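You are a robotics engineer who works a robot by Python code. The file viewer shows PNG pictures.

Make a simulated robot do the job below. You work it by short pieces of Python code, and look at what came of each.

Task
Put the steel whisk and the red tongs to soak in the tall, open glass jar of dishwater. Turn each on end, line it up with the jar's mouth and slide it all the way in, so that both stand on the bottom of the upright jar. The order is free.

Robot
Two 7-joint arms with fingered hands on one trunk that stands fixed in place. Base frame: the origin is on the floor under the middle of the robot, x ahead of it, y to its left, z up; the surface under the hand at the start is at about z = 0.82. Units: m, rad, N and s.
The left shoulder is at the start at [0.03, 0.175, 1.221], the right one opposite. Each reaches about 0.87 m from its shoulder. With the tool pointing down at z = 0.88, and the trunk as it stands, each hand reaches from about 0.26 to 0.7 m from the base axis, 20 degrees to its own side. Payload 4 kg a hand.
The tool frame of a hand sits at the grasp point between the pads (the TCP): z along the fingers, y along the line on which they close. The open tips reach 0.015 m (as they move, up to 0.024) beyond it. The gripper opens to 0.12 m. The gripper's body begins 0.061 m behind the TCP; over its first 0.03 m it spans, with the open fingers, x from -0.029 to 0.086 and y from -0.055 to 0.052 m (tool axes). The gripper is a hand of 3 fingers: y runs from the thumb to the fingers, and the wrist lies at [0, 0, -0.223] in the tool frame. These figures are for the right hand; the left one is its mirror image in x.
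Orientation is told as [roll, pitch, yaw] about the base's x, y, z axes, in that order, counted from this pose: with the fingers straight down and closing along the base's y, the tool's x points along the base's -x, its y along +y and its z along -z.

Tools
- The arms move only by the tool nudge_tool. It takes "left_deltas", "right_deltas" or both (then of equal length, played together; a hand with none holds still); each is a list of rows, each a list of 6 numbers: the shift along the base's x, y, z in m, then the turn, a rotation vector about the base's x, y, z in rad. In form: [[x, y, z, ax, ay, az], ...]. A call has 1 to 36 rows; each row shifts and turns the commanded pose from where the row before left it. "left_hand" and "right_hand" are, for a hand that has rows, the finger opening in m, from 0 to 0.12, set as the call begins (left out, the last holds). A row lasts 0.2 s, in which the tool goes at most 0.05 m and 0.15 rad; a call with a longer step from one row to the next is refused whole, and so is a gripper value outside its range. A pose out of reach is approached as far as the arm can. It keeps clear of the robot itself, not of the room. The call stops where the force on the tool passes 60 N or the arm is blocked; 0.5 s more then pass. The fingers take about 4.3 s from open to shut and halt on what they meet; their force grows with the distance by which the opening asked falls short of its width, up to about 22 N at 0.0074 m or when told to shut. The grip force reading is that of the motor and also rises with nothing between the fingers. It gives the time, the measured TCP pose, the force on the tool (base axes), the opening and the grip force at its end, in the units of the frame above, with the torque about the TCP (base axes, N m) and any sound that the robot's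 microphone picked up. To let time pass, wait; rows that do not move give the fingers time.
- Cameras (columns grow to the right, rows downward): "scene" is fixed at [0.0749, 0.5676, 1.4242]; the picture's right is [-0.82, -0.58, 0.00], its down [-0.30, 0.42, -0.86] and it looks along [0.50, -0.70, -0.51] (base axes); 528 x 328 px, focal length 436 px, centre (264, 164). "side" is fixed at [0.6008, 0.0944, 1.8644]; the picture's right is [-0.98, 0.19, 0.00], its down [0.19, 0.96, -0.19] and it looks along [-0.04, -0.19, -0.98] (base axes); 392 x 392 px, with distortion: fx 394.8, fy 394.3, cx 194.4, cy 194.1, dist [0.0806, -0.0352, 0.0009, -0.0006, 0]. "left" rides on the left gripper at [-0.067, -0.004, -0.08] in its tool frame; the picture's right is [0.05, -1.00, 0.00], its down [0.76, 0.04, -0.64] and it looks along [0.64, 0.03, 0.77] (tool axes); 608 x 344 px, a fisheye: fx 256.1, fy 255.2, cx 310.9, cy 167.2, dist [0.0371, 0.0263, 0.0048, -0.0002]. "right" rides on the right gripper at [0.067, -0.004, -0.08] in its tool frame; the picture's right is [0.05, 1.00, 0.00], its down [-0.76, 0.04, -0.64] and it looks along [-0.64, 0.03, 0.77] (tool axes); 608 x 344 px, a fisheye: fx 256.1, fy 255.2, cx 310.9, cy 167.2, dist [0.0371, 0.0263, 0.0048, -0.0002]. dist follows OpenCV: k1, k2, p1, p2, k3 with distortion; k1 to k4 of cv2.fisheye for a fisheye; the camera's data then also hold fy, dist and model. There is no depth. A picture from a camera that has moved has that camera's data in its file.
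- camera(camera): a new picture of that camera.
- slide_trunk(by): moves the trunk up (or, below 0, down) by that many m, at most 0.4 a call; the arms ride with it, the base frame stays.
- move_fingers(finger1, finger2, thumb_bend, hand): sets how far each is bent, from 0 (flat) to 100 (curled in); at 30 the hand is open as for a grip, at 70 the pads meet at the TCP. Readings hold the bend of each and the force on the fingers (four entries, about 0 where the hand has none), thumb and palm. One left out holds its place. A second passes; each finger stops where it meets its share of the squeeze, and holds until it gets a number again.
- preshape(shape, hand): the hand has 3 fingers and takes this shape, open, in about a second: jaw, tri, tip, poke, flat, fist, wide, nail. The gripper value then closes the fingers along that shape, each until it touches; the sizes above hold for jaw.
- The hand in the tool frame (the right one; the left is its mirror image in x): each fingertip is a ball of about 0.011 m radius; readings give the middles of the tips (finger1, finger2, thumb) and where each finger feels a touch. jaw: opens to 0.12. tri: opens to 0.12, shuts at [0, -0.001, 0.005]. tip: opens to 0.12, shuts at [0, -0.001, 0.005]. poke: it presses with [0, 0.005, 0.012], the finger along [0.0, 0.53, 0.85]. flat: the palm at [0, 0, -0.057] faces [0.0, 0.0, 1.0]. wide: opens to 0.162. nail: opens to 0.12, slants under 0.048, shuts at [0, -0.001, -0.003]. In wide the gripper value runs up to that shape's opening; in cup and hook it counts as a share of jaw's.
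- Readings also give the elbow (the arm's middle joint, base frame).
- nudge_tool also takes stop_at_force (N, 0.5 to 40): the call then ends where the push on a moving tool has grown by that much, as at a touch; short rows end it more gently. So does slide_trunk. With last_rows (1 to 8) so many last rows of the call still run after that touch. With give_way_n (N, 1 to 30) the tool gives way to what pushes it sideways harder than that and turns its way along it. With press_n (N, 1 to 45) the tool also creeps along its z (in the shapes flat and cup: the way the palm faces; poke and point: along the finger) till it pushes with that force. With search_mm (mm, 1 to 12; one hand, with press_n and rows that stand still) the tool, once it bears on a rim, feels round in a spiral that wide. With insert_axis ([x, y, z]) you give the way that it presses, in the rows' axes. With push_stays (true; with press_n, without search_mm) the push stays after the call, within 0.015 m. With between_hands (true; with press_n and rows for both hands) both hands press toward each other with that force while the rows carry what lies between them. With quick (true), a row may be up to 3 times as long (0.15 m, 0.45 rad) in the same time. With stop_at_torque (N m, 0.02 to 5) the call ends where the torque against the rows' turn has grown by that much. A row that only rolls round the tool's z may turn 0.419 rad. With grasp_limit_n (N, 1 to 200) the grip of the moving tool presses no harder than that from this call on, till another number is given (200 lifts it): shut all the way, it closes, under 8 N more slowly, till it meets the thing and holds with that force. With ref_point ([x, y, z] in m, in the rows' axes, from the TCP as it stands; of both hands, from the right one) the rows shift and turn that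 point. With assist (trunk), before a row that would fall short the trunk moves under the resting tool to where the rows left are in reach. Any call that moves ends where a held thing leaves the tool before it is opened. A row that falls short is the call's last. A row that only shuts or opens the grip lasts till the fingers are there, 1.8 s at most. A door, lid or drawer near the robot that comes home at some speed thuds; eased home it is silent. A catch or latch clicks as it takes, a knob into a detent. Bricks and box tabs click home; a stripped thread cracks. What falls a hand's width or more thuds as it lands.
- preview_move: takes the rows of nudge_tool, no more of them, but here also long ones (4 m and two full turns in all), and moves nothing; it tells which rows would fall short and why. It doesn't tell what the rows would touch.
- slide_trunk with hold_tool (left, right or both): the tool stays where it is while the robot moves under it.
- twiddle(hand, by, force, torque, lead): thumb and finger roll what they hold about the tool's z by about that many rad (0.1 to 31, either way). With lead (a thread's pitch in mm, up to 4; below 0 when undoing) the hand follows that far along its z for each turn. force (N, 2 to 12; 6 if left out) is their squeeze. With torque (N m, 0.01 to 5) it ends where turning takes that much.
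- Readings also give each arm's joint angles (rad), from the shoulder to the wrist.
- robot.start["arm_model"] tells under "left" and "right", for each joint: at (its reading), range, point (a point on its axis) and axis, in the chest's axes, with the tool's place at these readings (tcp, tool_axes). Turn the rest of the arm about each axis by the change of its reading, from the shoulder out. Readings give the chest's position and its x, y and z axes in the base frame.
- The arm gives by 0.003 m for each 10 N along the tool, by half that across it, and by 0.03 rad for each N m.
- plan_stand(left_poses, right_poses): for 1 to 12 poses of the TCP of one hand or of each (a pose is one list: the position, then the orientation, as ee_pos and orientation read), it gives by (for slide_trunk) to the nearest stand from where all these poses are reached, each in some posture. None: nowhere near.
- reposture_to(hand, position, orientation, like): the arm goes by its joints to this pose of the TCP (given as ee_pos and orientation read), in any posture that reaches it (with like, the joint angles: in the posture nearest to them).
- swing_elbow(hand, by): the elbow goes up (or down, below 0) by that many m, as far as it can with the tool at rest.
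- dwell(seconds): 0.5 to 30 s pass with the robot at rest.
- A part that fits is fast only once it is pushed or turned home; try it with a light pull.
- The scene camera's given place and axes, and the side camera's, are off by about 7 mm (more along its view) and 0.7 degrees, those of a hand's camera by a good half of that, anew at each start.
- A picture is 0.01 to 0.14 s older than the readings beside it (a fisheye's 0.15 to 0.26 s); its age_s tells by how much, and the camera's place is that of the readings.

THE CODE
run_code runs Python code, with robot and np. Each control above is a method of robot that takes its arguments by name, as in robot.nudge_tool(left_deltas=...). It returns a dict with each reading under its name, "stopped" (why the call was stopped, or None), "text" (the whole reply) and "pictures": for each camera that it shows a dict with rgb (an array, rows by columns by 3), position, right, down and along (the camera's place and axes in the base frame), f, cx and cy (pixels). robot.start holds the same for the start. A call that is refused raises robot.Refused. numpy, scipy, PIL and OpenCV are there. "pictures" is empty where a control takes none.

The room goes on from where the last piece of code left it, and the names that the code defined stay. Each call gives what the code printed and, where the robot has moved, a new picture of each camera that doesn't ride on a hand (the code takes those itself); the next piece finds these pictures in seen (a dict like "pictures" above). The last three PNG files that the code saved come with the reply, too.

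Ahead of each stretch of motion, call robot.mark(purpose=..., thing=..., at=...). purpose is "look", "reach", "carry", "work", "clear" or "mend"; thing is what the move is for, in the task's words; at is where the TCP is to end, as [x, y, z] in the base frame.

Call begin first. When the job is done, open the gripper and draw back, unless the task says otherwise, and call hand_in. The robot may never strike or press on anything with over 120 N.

Request:
begin()

```text
The code runs in /workdir/runs/start0.
time: 0.0
left_ee_pos: [0.5092, 0.0864, 1.0474]
left_orientation: [-0.001, -0.002, 0.001]
left_ft_force: [-0.6, -0.7, 0.9]
left_moment: [-0.02, -0.03, -0.01]
left_finger_gap: 0.1198
left_finger_force: 0.1
left_shape: jaw
left_bend: [30.0, 30.0, 30.0]
left_finger forces: [0.1, 0.1, 0.0, 0.1, 0.1, 0.0]
left_fingertips: [[-0.015, 0.0711, 0.0049], [0.0147, 0.0715, 0.0051], [0.0002, -0.072, 0.0032]]
left_joint angles: [-0.298, 0.759, -0.131, 1.641, -0.34, 0.846, 2.011]
left_elbow: [0.2764, 0.1843, 1.4489]
right_ee_pos: [0.4926, -0.3447, 1.0644]
right_orientation: [0.0, 0.001, 0.001]
right_ft_force: [-0.4, 0.6, -0.7]
right_moment: [-0.02, -0.02, 0.0]
right_finger_gap: 0.1201
right_finger_force: 0.0
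right_shape: jaw
right_bend: [30.0, 30.0, 30.0]
right_finger forces: [0.1, 0.0, 0.2, 0.1, 0.0, 0.0]
right_fingertips: [[0.0151, 0.07, 0.0046], [-0.0146, 0.0705, 0.0052], [0.0006, -0.0713, 0.0033]]
right_joint angles: [0.257, 0.559, -0.045, 1.607, -0.396, 0.911, -1.628]
right_elbow: [0.2326, -0.3141, 1.4503]
trunk travel left (down, up): [-0.283, 0.257]
chest position: [0.0008, -0.0002, 1.2207]
chest axes: [[1.0, 0.0, -0.0004], [0.0, 1.0, 0.0], [0.0004, 0.0, 1.0]]
at 0 s; pictures: scene, side
```

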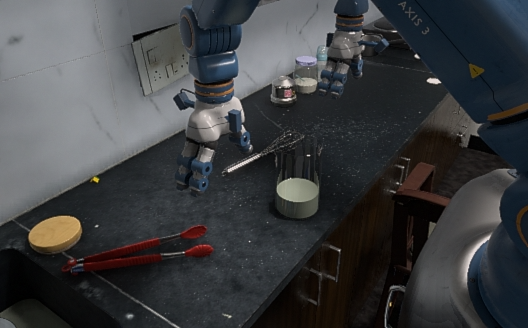

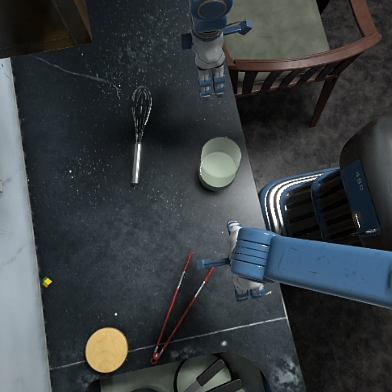

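```python
import numpy as np, cv2
from PIL import Image
print(robot.start.keys())
print(robot.start['arm_model'])
P={}
for c in ['scene','side','left','right']:
    r=robot.camera(camera=c)
    P[c]=r['pictures'][c]
    print(c,{k:v for k,v in P[c].items() if k!='rgb'})
def save(img,name,s=3,box=None):
    if box: img=img[box[1]:box[3],box[0]:box[2]]
    Image.fromarray(cv2.resize(np.ascontiguousarray(img),None,fx=s,fy=s,interpolation=cv2.INTER_CUBIC)).save(name)
save(P['scene']['rgb'],'scene.png',3)
save(P['side']['rgb'],'side.png',3)
save(np.vstack([P['left']['rgb'],P['right']['rgb']]),'hands.png',2)
```

```text
dict_keys(['stopped', 'text', 'time', 'left_ee_pos', 'left_orientation', 'left_ft_force', 'left_moment', 'left_finger_gap', 'left_finger_force', 'left_shape', 'left_bend', 'left_finger forces', 'left_fingertips', 'left_joint angles', 'left_elbow', 'right_ee_pos', 'right_orientation', 'right_ft_force', 'right_moment', 'right_finger_gap', 'right_finger_force', 'right_shape', 'right_bend', 'right_finger forces', 'right_fingertips', 'right_joint angles', 'right_elbow', 'trunk travel left (down, up)', 'chest position', 'chest axes', 'pictures', 'arm_model'])
{'left': {'at': [-0.29915, 0.75974, -0.13177, 1.64113, -0.33982, 0.84579, 2.01027], 'range': [[-2.25147, 2.25147], [-1.46608, 2.05949], [-2.56563, 2.56563], [0.03491, 2.56563], [-2.86234, 2.86234], [-2.00713, 2.00713], [-3.00197, 3.00197]], 'point': [[0.0295, 0.1202, -0.1501], [0.0295, 0.175, 0.0002], [0.0951, 0.1808, 0.0752], [0.2745, 0.183, 0.2281], [0.3666, 0.1529, 0.1884], [0.5082, 0.0864, 0.0499], [0.5082, 0.0864, -0.0201]], 'axis': [[-0.0004, 0.3429, 0.9394], [0.2949, 0.8976, -0.3276], [-0.6578, -0.0579, -0.751], [0.2013, 0.9472, -0.2494], [-0.6777, 0.3186, 0.6628], [0.4256, 0.9049, 0.0002], [-0.0006, 0.0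, 1.0]], 'slides': [False, False, False, False, False, False, False], 'tcp': [0.5083, 0.0864, -0.1727], 'tool_axes': [[-1.0, 0.0001, -0.0006], [0.0001, 1.0, 0.0], [0.0006, 0.0, -1.0]]}, 'right': {'at': [0.25587, 0.55851, -0.0459, 1.60797, -0.39671, 0.91036, -1.62909], 'range': [[-2.25147, 2.25147], [-1.46608, 2.05949], [-2.56563, 2.56563], [0.03491, 2.56563], [-2.86234, 2.86234], [-2.00713, 2.00713], [-3.00197, 3.00197]], 'point': [[0.0295, -0.1201, -0.1501], [0.0295, -0.175, 0.0002], [0.0806, -0.2166, 0.0752], [0.2291, -0.3159, 0.229], [0.3261, -0.3355, 0.195], [0.4909, -0.3451, 0.0669], [0.4909, -0.3451, -0.0031]], 'axis': [[0.0004, 0.3429, -0.9394], [0.253, 0.9088, 0.3318], [0.5123, -0.4168, 0.7509], [0.2903, 0.9069, 0.3053], [0.7887, -0.0461, -0.6131], [0.0584, 0.9983, 0.0001], [0.0005, 0.0001, -1.0]], 'slides': [False, False, False, False, False, False, False], 'tcp': [0.491, -0.3451, -0.1557], 'tool_axes': [[-1.0, 0.0001, -0.0005], [0.0001, 1.0, 0.0001], [0.0005, 0.0001, -1.0]]}}
scene {'position': array([0.0749, 0.5676, 1.4242]), 'right': array([-0.8164, -0.5775,  0.    ]), 'down': array([-0.2952,  0.4173, -0.8595]), 'along': array([ 0.4964, -0.7016, -0.5112]), 'f': 436.1, 'cx': 264.0, 'cy': 164.0, 'age_s': 0.03}
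side {'position': array([0.6008, 0.0944, 1.8644]), 'right': array([-0.9817,  0.1903,  0.    ]), 'down': array([ 0.1868,  0.9639, -0.1899]), 'along': array([-0.0361, -0.1864, -0.9818]), 'f': 394.8, 'cx': 194.4, 'cy': 194.1, 'fy': 394.3, 'dist': array([ 0.0806, -0.0352,  0.0009, -0.0006,  0.    ]), 'model': 'radial', 'age_s': 0.017}
left {'position': array([0.5783, 0.0811, 1.1276]), 'right': array([-5.450e-02, -9.985e-01,  5.000e-04]), 'down': array([-0.7648,  0.042 ,  0.643 ]), 'along': array([-0.6421,  0.0347, -0.7659]), 'f': 256.1, 'cx': 310.9, 'cy': 167.2, 'fy': 255.2, 'dist': array([ 0.0371,  0.0263,  0.0048, -0.0002]), 'model': 'fisheye', 'age_s': 0.188}
right {'position': array([ 0.4254, -0.3498,  1.1451]), 'right': array([-5.400e-02,  9.985e-01, -7.000e-04]), 'down': array([0.7644, 0.0417, 0.6433]), 'along': array([ 0.6424,  0.0342, -0.7656]), 'f': 256.1, 'cx': 310.9, 'cy': 167.2, 'fy': 255.2, 'dist': array([ 0.0371,  0.0263,  0.0048, -0.0002]), 'model': 'fisheye', 'age_s': 0.223}
at 0 s; pictures: scene.png, side.png, hands.png
```

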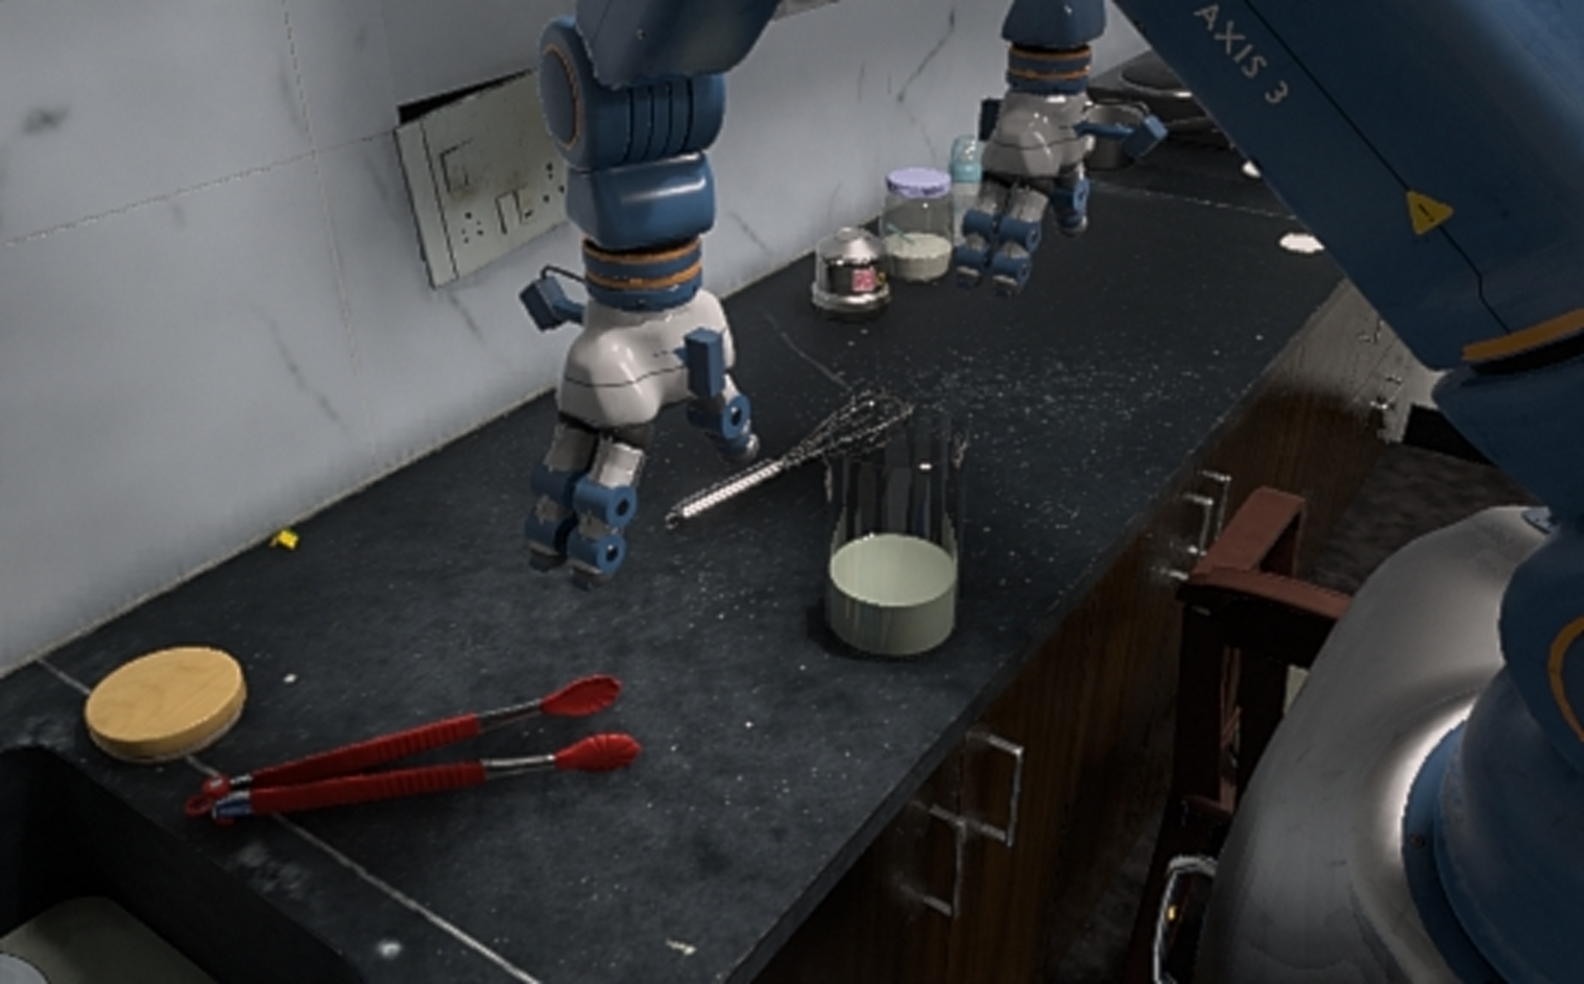

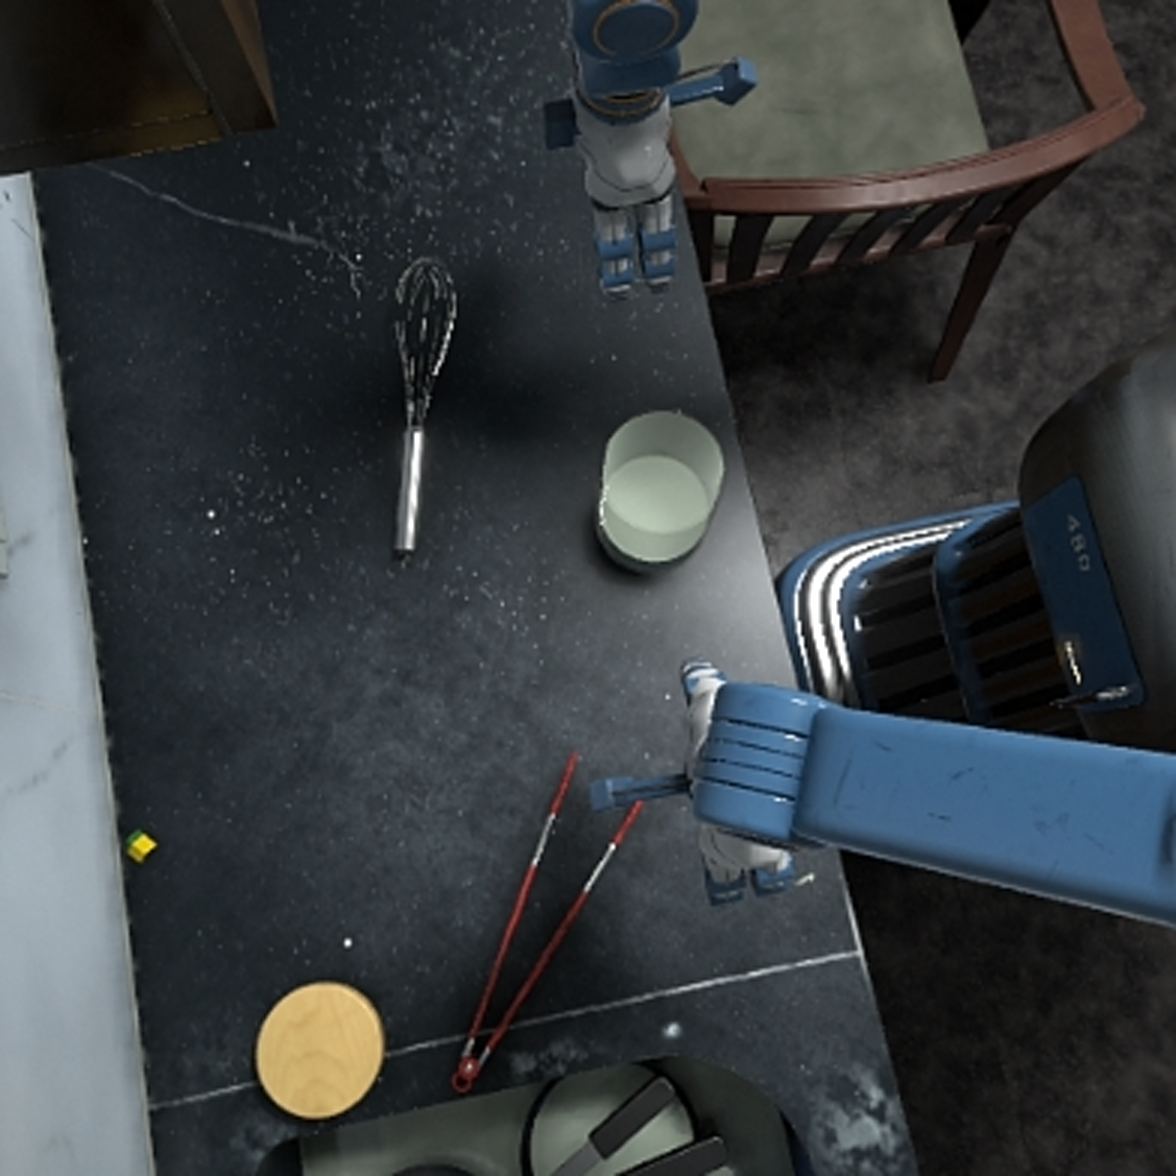

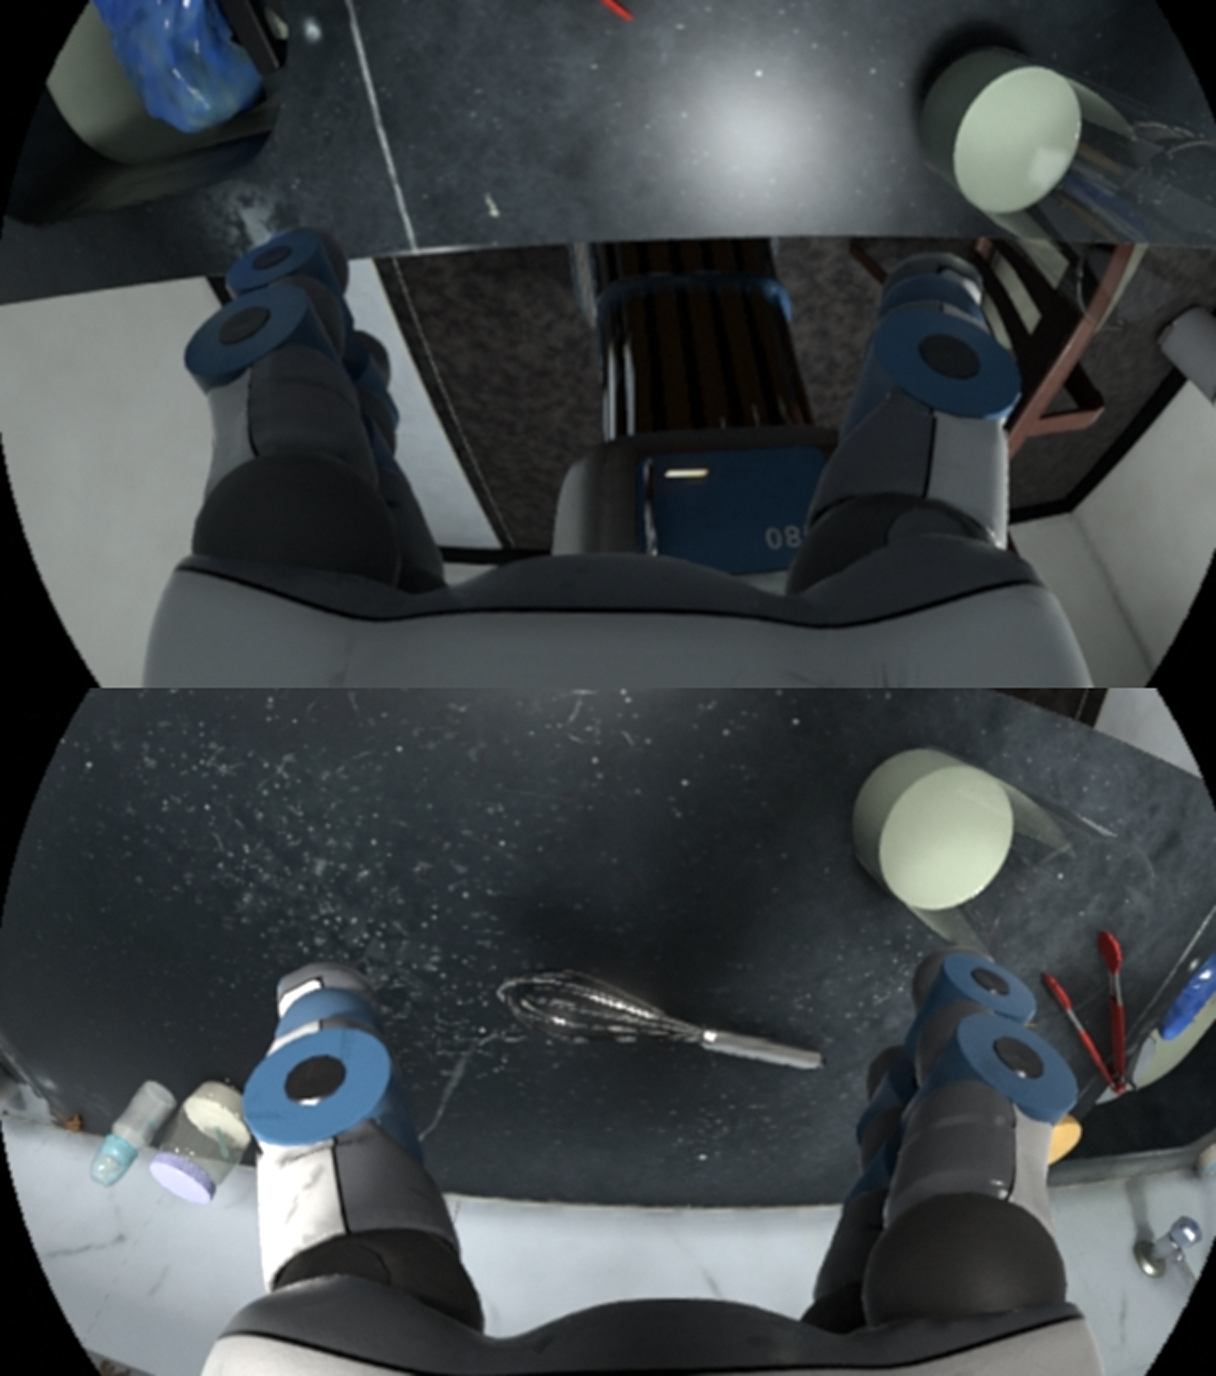

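```python
from scipy.spatial.transform import Rotation as Rot
from scipy.optimize import least_squares
def Kof(p): return np.array([[p['f'],0,p['cx']],[0,p.get('fy',p['f']),p['cy']],[0,0,1.]])
def Rof(p): return np.array([p['right'],p['down'],p['along']],float)
def ray(p,uv):
    uv=np.array(uv,float).reshape(1,1,2)
    if p.get('model')=='fisheye': n=cv2.fisheye.undistortPoints(uv,Kof(p),np.array(p['dist'],float)).ravel()
    elif 'dist' in p: n=cv2.undistortPoints(uv,Kof(p),np.array(p['dist'],float)).ravel()
    else: n=(uv.ravel()-[p['cx'],p['cy']])/p['f']
    d=Rof(p).T@np.array([n[0],n[1],1]); return np.array(p['position'],float),d/np.linalg.norm(d)
def proj(p,X):
    X=np.atleast_2d(np.array(X,float)); C=(X-p['position'])@Rof(p).T
    if p.get('model')=='fisheye':
        r=np.hypot(C[:,0],C[:,1]); th=np.arctan2(r,C[:,2]); k=p['dist']
        td=th*(1+k[0]*th**2+k[1]*th**4+k[2]*th**6+k[3]*th**8)
        return np.c_[p['f']*td*C[:,0]/r+p['cx'],p['fy']*td*C[:,1]/r+p['cy']]
    d=np.array(p.get('dist',np.zeros(5)),float)
    return cv2.projectPoints(C,np.zeros(3),np.zeros(3),Kof(p),d)[0].reshape(-1,2)
def onz(p,uv,z):
    o,d=ray(p,uv); return o+d*(z-o[2])/d[2]
def tri(obs):
    A=np.zeros((3,3));b=np.zeros(3);rs=[ray(p,uv) for p,uv in obs]
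    for o,d in rs:
        M=np.eye(3)-np.outer(d,d);A+=M;b+=M@o
    X=np.linalg.solve(A,b)
    return X,[round(float(np.linalg.norm(np.cross(X-o,d))),4) for o,d in rs]
def avgpic(c,n=8):
    ps=[robot.camera(camera=c)['pictures'][c] for i in range(n)]
    p=dict(ps[-1]); p['rgb']=np.mean([q['rgb'].astype(float) for q in ps],0).round().astype(np.uint8); return p
def crop(p,box,s=8,gamma=0.7,pts=None,grid=10,lines=None):
    img=p['rgb'][box[1]:box[3],box[0]:box[2]]
    img=(255*(img/255.)**gamma).astype(np.uint8)
    img=cv2.resize(img,None,fx=s,fy=s,interpolation=cv2.INTER_CUBIC)
    T=lambda u,v:(int(round((u-box[0]+.5)*s-.5)),int(round((v-box[1]+.5)*s-.5)))
    if grid:
        for u in range((box[0]//grid+1)*grid,box[2],grid):
            x=T(u,0)[0]; cv2.line(img,(x,0),(x,8),(255,255,0),1); cv2.putText(img,str(u),(x-12,20),0,0.38,(255,255,0),1)
        for v in range((box[1]//grid+1)*grid,box[3],grid):
            y=T(0,v)[1]; cv2.line(img,(0,y),(8,y),(255,255,0),1); cv2.putText(img,str(v),(10,y+4),0,0.38,(255,255,0),1)
    if pts is not None:
        for u,v in proj(p,pts):
            if abs(u)<3000 and abs(v)<3000: cv2.circle(img,T(u,v),1,(0,255,255),-1)
    return img
def sv(img,n): Image.fromarray(img).save(n)
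for c in P: P[c]=avgpic(c)
sv(crop(P['scene'],(255,120,340,230),10),'a.png')
sv(crop(P['side'],(185,125,255,200),12),'b.png')
sv(crop(P['left'],(440,0,608,200),5),'c.png')
```

```text
at 0 s; pictures: a.png, b.png, c.png
```

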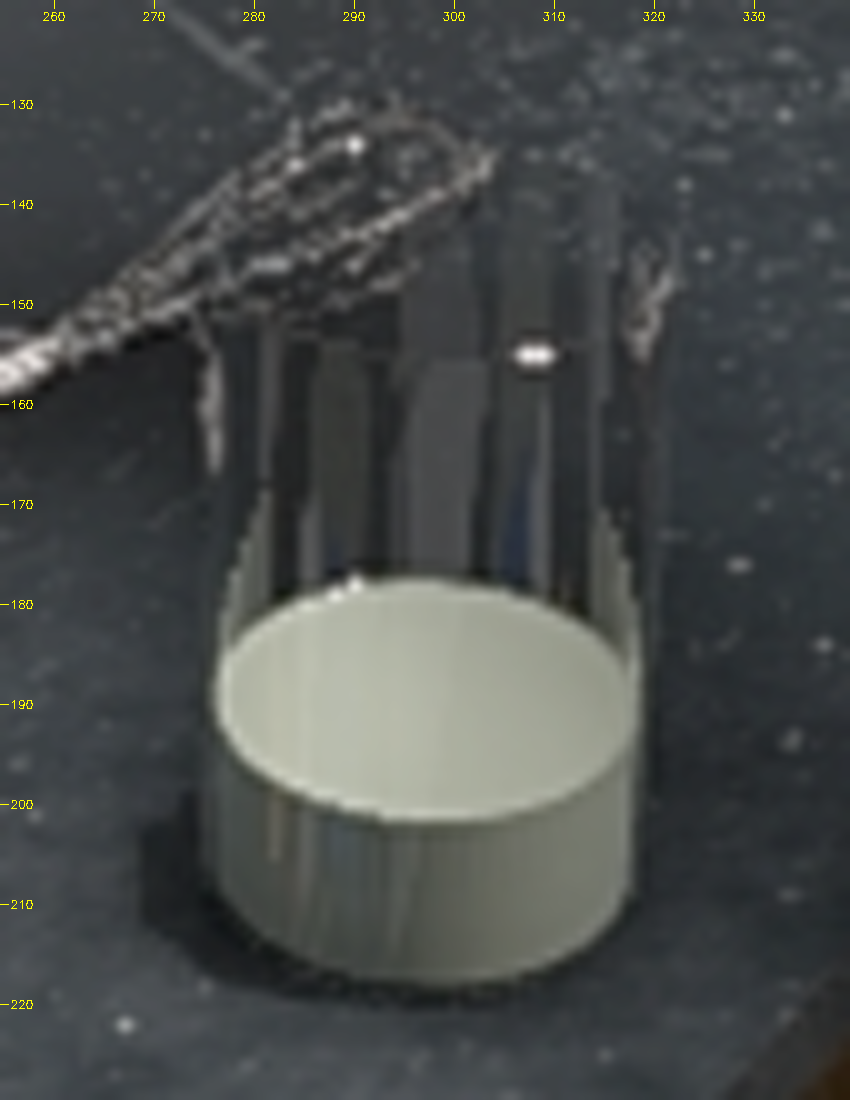

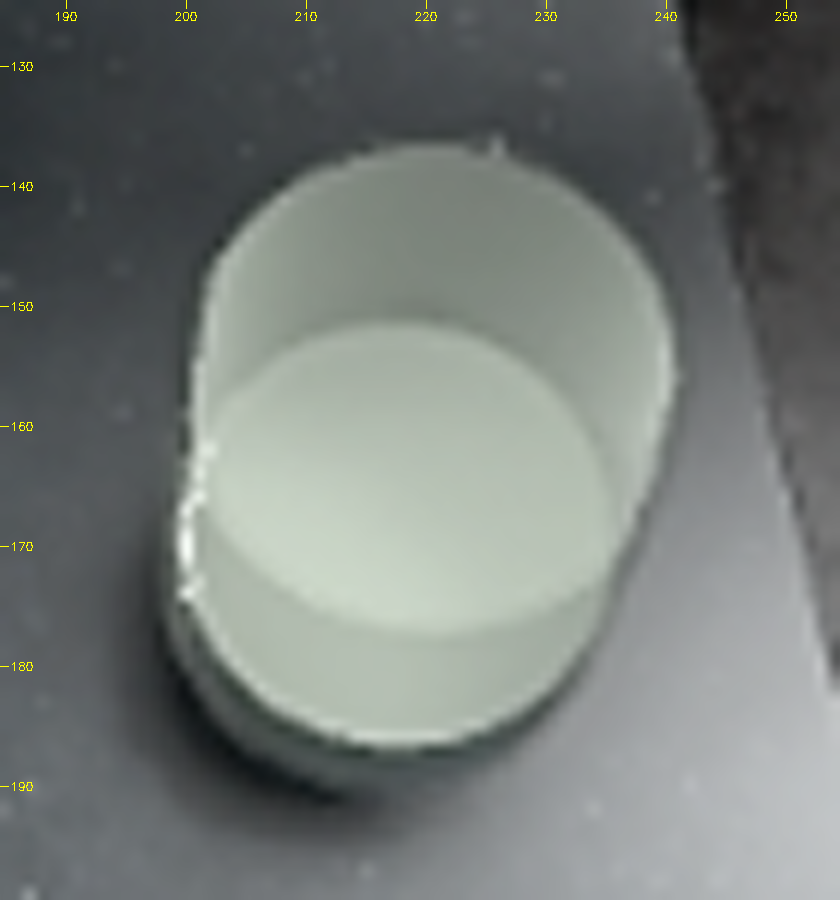

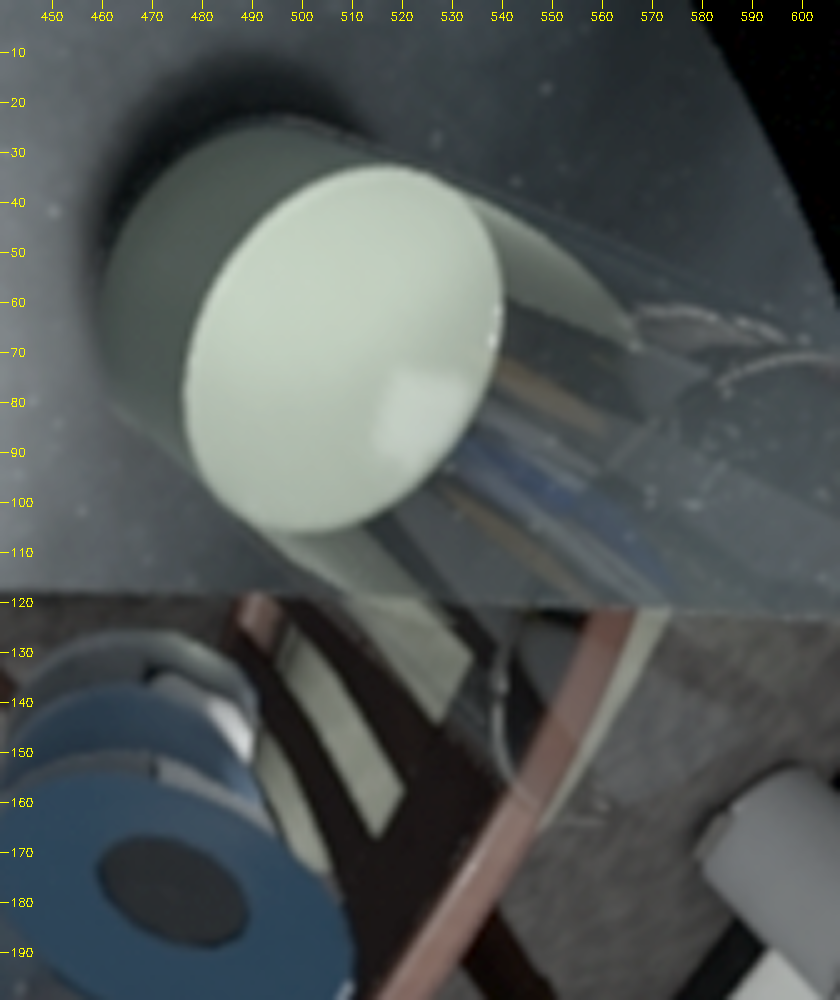

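```python
sv(np.vstack([crop(P['scene'],(55,215,220,285),8),crop(P['scene'],(180,120,345,190),8)]),'a.png')
sv(np.hstack([crop(P['side'],(115,75,165,205),8),crop(P['side'],(135,240,225,370),8)]),'b.png')
sv(crop(P['right'],(235,20,600,215),4,grid=20),'c.png')
print(tri([(P['scene'],(297.3,189.5)),(P['side'],(218.3,169)),(P['left'],(508.5,69)),(P['right'],(473,74.5))]))
```

```text
(array([ 0.49467563, -0.14959336,  0.86715431]), [0.0053, 0.0044, 0.0059, 0.0043])
at 0 s; pictures: a.png, b.png, c.png
```

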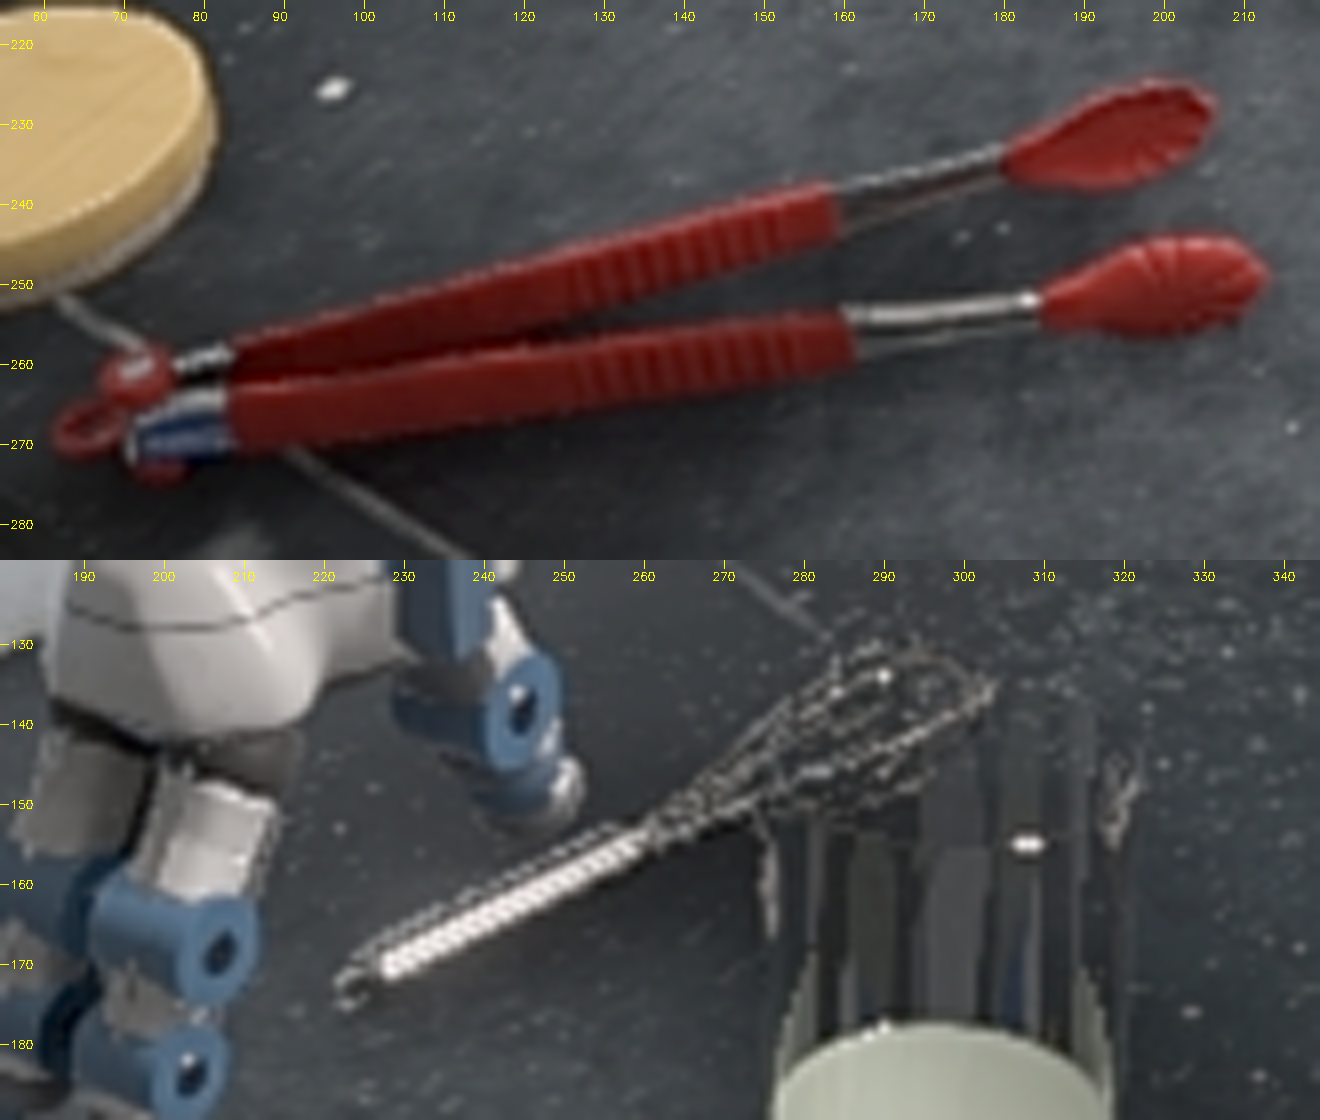

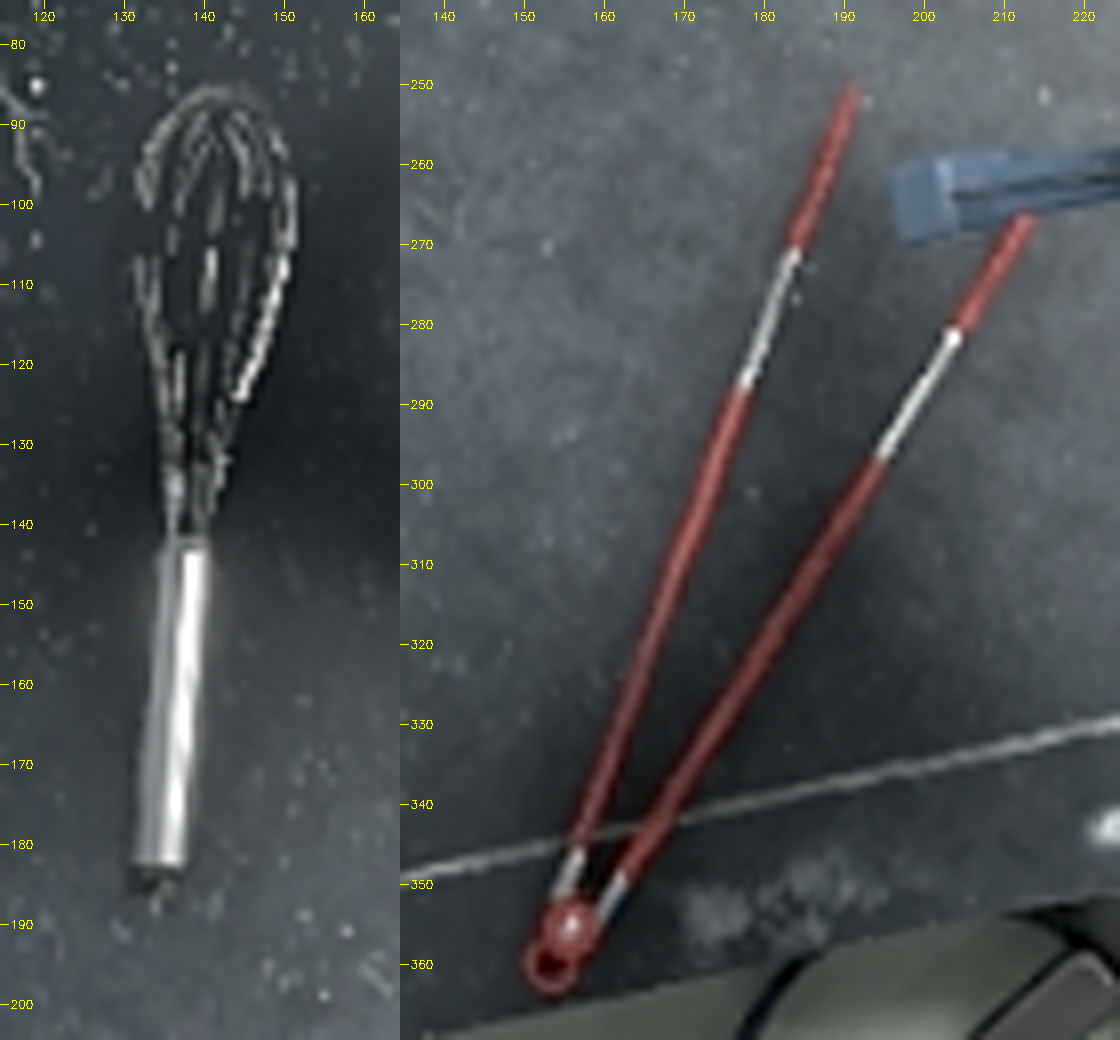

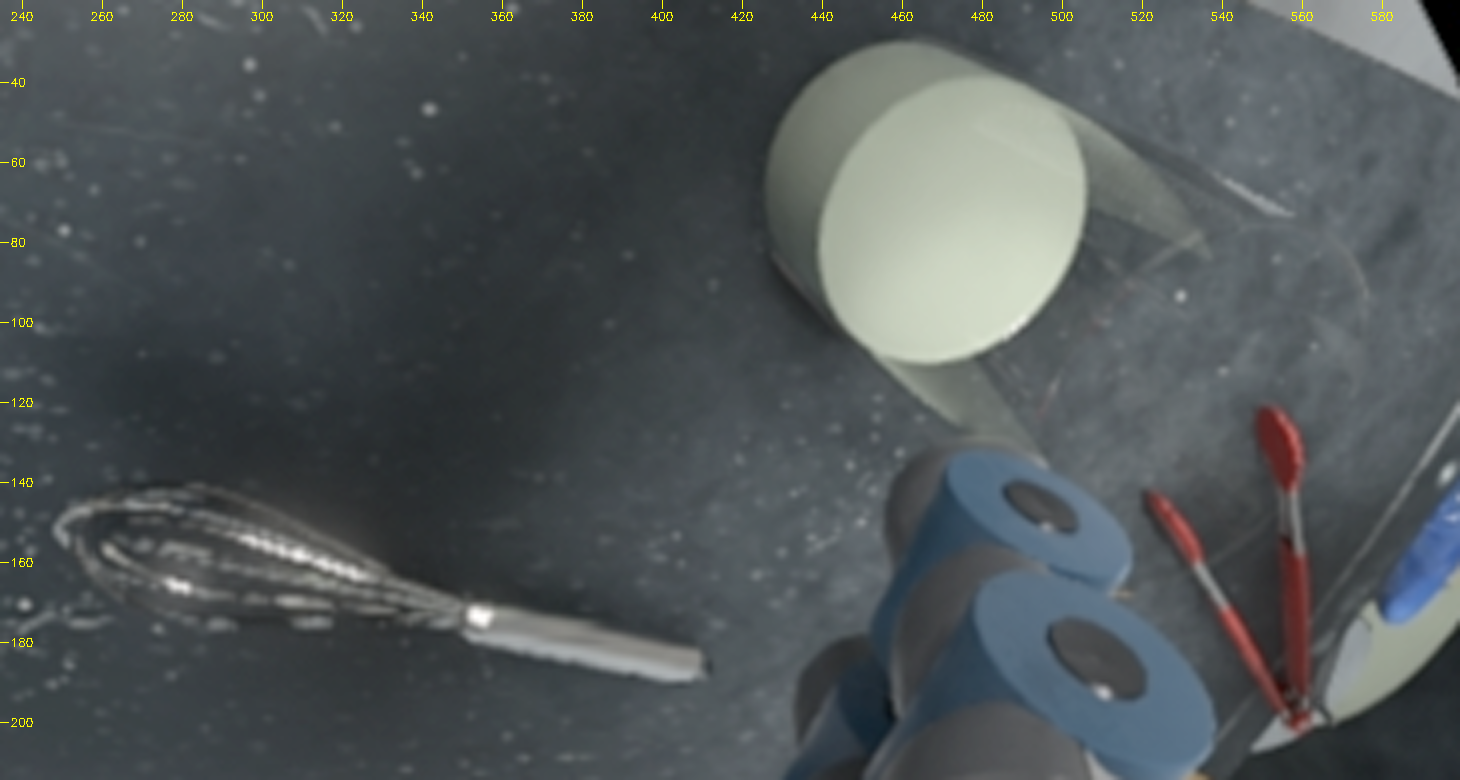

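```python
def refine(p,uv,r=2):
    g=p['rgb'].astype(float).mean(2); u,v=int(round(uv[0])),int(round(uv[1]))
    w=g[v-r:v+r+1,u-r:u+r+1]; j,i=np.unravel_index(w.argmax(),w.shape); u+=i-r; v+=j-r
    w=g[v-r:v+r+1,u-r:u+r+1]; w=np.clip(w-(w.min()+0.4*(w.max()-w.min())),0,None)
    yy,xx=np.mgrid[v-r:v+r+1,u-r:u+r+1]; return ((w*xx).sum()/w.sum(),(w*yy).sum()/w.sum())
obs={
'wbutt':dict(scene=(225.5,170.5),side=(134.4,182.5),right=(410,185.8)),
'wfront':dict(scene=(259.5,154),side=(137.7,142),right=(351.5,175)),
'wtip':dict(scene=(303.5,135),side=(141.7,85.5),right=(248.5,151)),
'thinge':dict(scene=(71.7,260.2),side=(156,355),right=(559,199)),
'tring':dict(scene=(66,268),side=(153.4,360.2)),
'tA':dict(scene=(206.3,228),side=(191.3,250.3),right=(521,142.5)),
'tB':dict(scene=(213,249),right=(551.5,121),left=(316,9)),
'tAh':dict(scene=(180,235),side=(184,270.7),right=(534,160)),
'tAg':dict(scene=(159,241),side=(177.5,288),right=(541,171.5)),
'tBh':dict(scene=(184.5,253.3),side=(204.2,280.7),right=(557,142)),
'tBg':dict(scene=(161,256.3),side=(194.7,296.7),right=(557.5,156)),
}
spots={'s1':dict(scene=(96.3,225.6),side=(115.5,313.8)),
's2':dict(scene=(227,315),side=(268,293),left=(246,103)),
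's3':dict(scene=(129,316),side=(223.7,343),left=(156,16)),
's4':dict(scene=(249.3,241),side=(222,232),left=(379,36),right=(530,93.5)),
's5':dict(side=(204,119),right=(342,46.5)),
's6':dict(side=(70,171),right=(351,234)),
}
for k,o in spots.items():
    obs[k]={c:(refine(P[c],uv) if k!='s2' else uv) for c,uv in o.items()}
X0={}
for k,o in obs.items():
    X0[k],e=tri([(P[c],uv) for c,uv in o.items()]); print(k,X0[k].round(4),e)
# water edge points
def edgepts(p,c0,thr,rmax):
    g=p['rgb'].astype(np.float32).mean(2); out=[]
    for a in np.linspace(0,2*np.pi,36,endpoint=False):
        rs=np.arange(5,rmax,0.1); u=c0[0]+rs*np.cos(a); v=c0[1]+rs*np.sin(a)
        val=cv2.remap(g,u.astype(np.float32)[None],v.astype(np.float32)[None],cv2.INTER_CUBIC)[0]
        d=val[10:]-val[:-10]; idx=np.where(d<-thr)[0]
        if len(idx):
            i=idx[0]+np.argmin(d[idx[0]:idx[0]+20])+5; out.append((u[i],v[i]))
    return np.array(out)
WE={'scene':edgepts(P['scene'],(297.3,189.5),22,24),'left':edgepts(P['left'],(508.5,69),25,42),'right':edgepts(P['right'],(473,74.5),22,42),
 'side':np.array([(218,151.1),(209,153.6),(203.5,158.3),(227,153.8),(233,160),(235.7,167),(218,186.7),(209,184.3),(203,178.5),(227,184),(233,178)])}
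RE={'side':np.array([(220.5,136.6),(210,139.2),(203.5,145.5),(231,139.7),(238,146.5),(240.7,156),(221,177.4),(210,174.6),(231,174.5),(204,169)]),
 'scene':np.array([(300,155.6),(288,153.8),(308,155.1),(281,150.5)]),
 'right':np.array([(533,79),(520,87),(510,98),(498,116),(570,83),(576,93)]),
 'left':np.array([(590,73),(600,71),(540,135),(540,150),(547,161)])}
```

```text
wbutt [ 0.7141 -0.161   0.8352] [0.0036, 0.0014, 0.0036]
wfront [ 0.6865 -0.2708  0.842 ] [0.004, 0.0012, 0.0045]
wtip [ 0.6457 -0.4296  0.845 ] [0.0061, 0.0033, 0.0041]
thinge [0.7357 0.2704 0.8432] [0.0036, 0.0064, 0.0091]
tring [0.7394 0.2843 0.8269] [0.0002, 0.0002]
tA [0.6029 0.0403 0.8296] [0.0034, 0.0044, 0.0072]
tB [0.551  0.0796 0.8306] [0.007, 0.0069, 0.0027]
tAh [0.6309 0.0903 0.8358] [0.0066, 0.0041, 0.0097]
tAg [0.6543 0.129  0.8376] [0.009, 0.0036, 0.0117]
tBh [0.585  0.1249 0.8352] [0.0069, 0.0041, 0.0099]
tBg [0.6169 0.1576 0.8341] [0.0064, 0.0047, 0.0102]
s1 [0.8179 0.1607 0.8124] [0.0005, 0.0005]
s2 [0.4278 0.182  0.8069] [0.0019, 0.0046, 0.0038]
s3 [0.5672 0.2798 0.8059] [0.001, 0.0055, 0.0053]
s4 [0.5141 0.0082 0.8193] [0.0069, 0.0044, 0.0053, 0.0073]
s5 [ 0.4969 -0.3074  0.8258] [0.0012, 0.0012]
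s6 [ 0.8826 -0.2344  0.8201] [0.0038, 0.0038]
at 0 s; pictures: none, as the robot has not moved
```

```python
cams=['scene','side','left','right']
def corr(p,c):  # c: 6 numbers in camera axes (shift, turn)
    q=dict(p); R=Rof(p); U,_,Vt=np.linalg.svd(R); R=U@Vt
    q['position']=np.array(p['position'])+R.T@c[:3]
    R2=Rot.from_rotvec(c[3:]).as_matrix()@R
    q['right'],q['down'],q['along']=R2; return q
keys=list(obs)
def circ(c,r,z,n=60):
    a=np.linspace(0,2*np.pi,n,endpoint=False); return np.c_[c[0]+r*np.cos(a),c[1]+r*np.sin(a),np.full(n,z)]
def circres(p,pts,c,r,z):
    U=proj(p,circ(c,r,z,120)); A=U;B=np.roll(U,-1,0); out=[]
    for q in pts:
        i=np.argmin(np.linalg.norm((A+B)/2-q,axis=1)); t=B[i]-A[i]; t/=np.linalg.norm(t); w=q-A[i]; out.append(t[0]*w[1]-t[1]*w[0])
    return np.array(out)
def res(x):
    C={c:corr(P[c],x[6*i:6*i+6]) for i,c in enumerate(cams)}; r=[]
    for i,c in enumerate(cams):
        s=1 if i<2 else .55
        r+=list(x[6*i:6*i+3]/(np.array([.005,.005,.008])*s))+list(x[6*i+3:6*i+6]/(.008*s))
    jx,jy,rw,zw,rr,zr,zt=x[24:31]
    for c in WE: r+=list(circres(C[c],WE[c],(jx,jy),rw,zw)/0.8)
    for c in RE: r+=list(circres(C[c],RE[c],(jx,jy),rr,zr)/(0.8 if c in('side','scene') else 3))
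    r.append((zt-.82)/.005)
    for j,k in enumerate(keys):
        X=x[31+3*j:34+3*j]
        for c,uv in obs[k].items(): r+=list((proj(C[c],X)[0]-uv)/(0.4 if k[0]=='s' and k!='s2' else 0.8))
        if k[0]=='s': r.append((X[2]-zt)/.001)
    return np.array(r)
x0=np.r_[np.zeros(24),.495,-.15,.046,.867,.047,.99,.82,np.concatenate([X0[k] for k in keys])]
sol=least_squares(res,x0,loss='soft_l1',x_scale=0.01)
x=sol.x; print(sol.cost,len(sol.fun)); print(x[:24].reshape(4,6).round(4)); print('jar',x[24:31].round(4))
cov=np.linalg.inv(sol.jac.T@sol.jac); print(np.sqrt(np.diag(cov))[24:34].round(4))
CC={c:x[6*i:6*i+6] for i,c in enumerate(cams)}
C={c:corr(P[c],CC[c]) for c in cams}
X={k:x[31+3*j:34+3*j] for j,k in enumerate(keys)}
for k in keys: print(k,X[k].round(4),{c:(proj(C[c],X[k])[0]-uv).round(1).tolist() for c,uv in obs[k].items()})
jx,jy,rw,zw,rr,zr,zt=x[24:31]
jp=np.vstack([circ((jx,jy),rw,zw),circ((jx,jy),rr,zr),circ((jx,jy),rr,zt)])
sv(np.hstack([crop(C['scene'],(255,120,340,230),8,pts=jp),crop(C['side'],(185,110,255,220),8,pts=jp)]),'a.png')
sv(np.hstack([crop(C['left'],(440,0,608,200),4,pts=jp),crop(C['right'],(410,0,608,200),4,pts=jp)]),'b.png')
```

```text
33.871917287605925 264
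[[-0.005  -0.0034  0.0135 -0.0004 -0.0006 -0.0097]
 [-0.002  -0.0014  0.0022  0.0006  0.0026 -0.01  ]
 [-0.0039  0.0022 -0.0014  0.0022  0.0018  0.0027]
 [-0.0016 -0.0022  0.0005 -0.0001 -0.0024  0.0088]]
jar [ 0.4965 -0.1492  0.0477  0.8691  0.048   0.9836  0.8186]
[0.0028 0.0028 0.0004 0.0031 0.0007 0.0027 0.0034 0.004  0.0035 0.0041]
wbutt [ 0.7154 -0.1613  0.8359] {'scene': [0.4, 0.2], 'side': [1.1, 1.3], 'right': [-0.6, 0.9]}
wfront [ 0.6886 -0.2719  0.8422] {'scene': [-0.0, -0.1], 'side': [0.1, 0.1], 'right': [-0.1, -0.0]}
wtip [ 0.6487 -0.4307  0.8448] {'scene': [-1.2, -0.3], 'side': [0.0, -0.6], 'right': [0.1, -0.4]}
thinge [0.738  0.2667 0.8457] {'scene': [0.6, 0.9], 'side': [-0.6, 0.0], 'right': [0.4, 1.1]}
tring [0.7461 0.2786 0.8333] {'scene': [-0.3, -0.0], 'side': [0.1, -0.3]}
tA [0.6056 0.0381 0.8293] {'scene': [0.3, 1.3], 'side': [-0.5, -0.6], 'right': [0.4, 0.5]}
tB [0.5505 0.0814 0.8322] {'scene': [-0.1, 0.7], 'right': [0.8, 0.0], 'left': [0.4, -0.3]}
tAh [0.6335 0.0882 0.8368] {'scene': [0.0, -0.6], 'side': [-0.1, 0.6], 'right': [-0.1, -0.6]}
tAg [0.6563 0.1261 0.8394] {'scene': [-0.5, -1.7], 'side': [0.4, 0.3], 'right': [-0.3, -1.3]}
tBh [0.5878 0.1228 0.8361] {'scene': [-0.0, -0.6], 'side': [0.1, 0.6], 'right': [-0.2, -0.5]}
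tBg [0.6196 0.1549 0.8351] {'scene': [-0.0, -0.2], 'side': [-0.2, 0.1], 'right': [0.1, -0.4]}
s1 [0.8233 0.1558 0.8186] {'scene': [0.2, -0.0], 'side': [-0.1, 0.2]}
s2 [0.434  0.182  0.8186] {'scene': [-0.1, 0.0], 'side': [-0.0, -0.6], 'left': [-0.2, 0.1]}
s3 [0.5708 0.2772 0.8181] {'scene': [-0.1, -0.1], 'side': [-0.1, -0.2], 'left': [-0.0, 0.1]}
s4 [0.5159 0.0083 0.8193] {'scene': [-0.0, 0.1], 'side': [-0.0, -0.1], 'left': [-0.0, -0.1], 'right': [-0.0, -0.1]}
s5 [ 0.4976 -0.3097  0.8186] {'side': [0.2, 0.1], 'right': [-0.1, 0.1]}
s6 [ 0.8839 -0.2362  0.8185] {'side': [0.1, -0.0], 'right': [-0.0, 0.1]}
at 0 s; pictures: a.png, b.png
```

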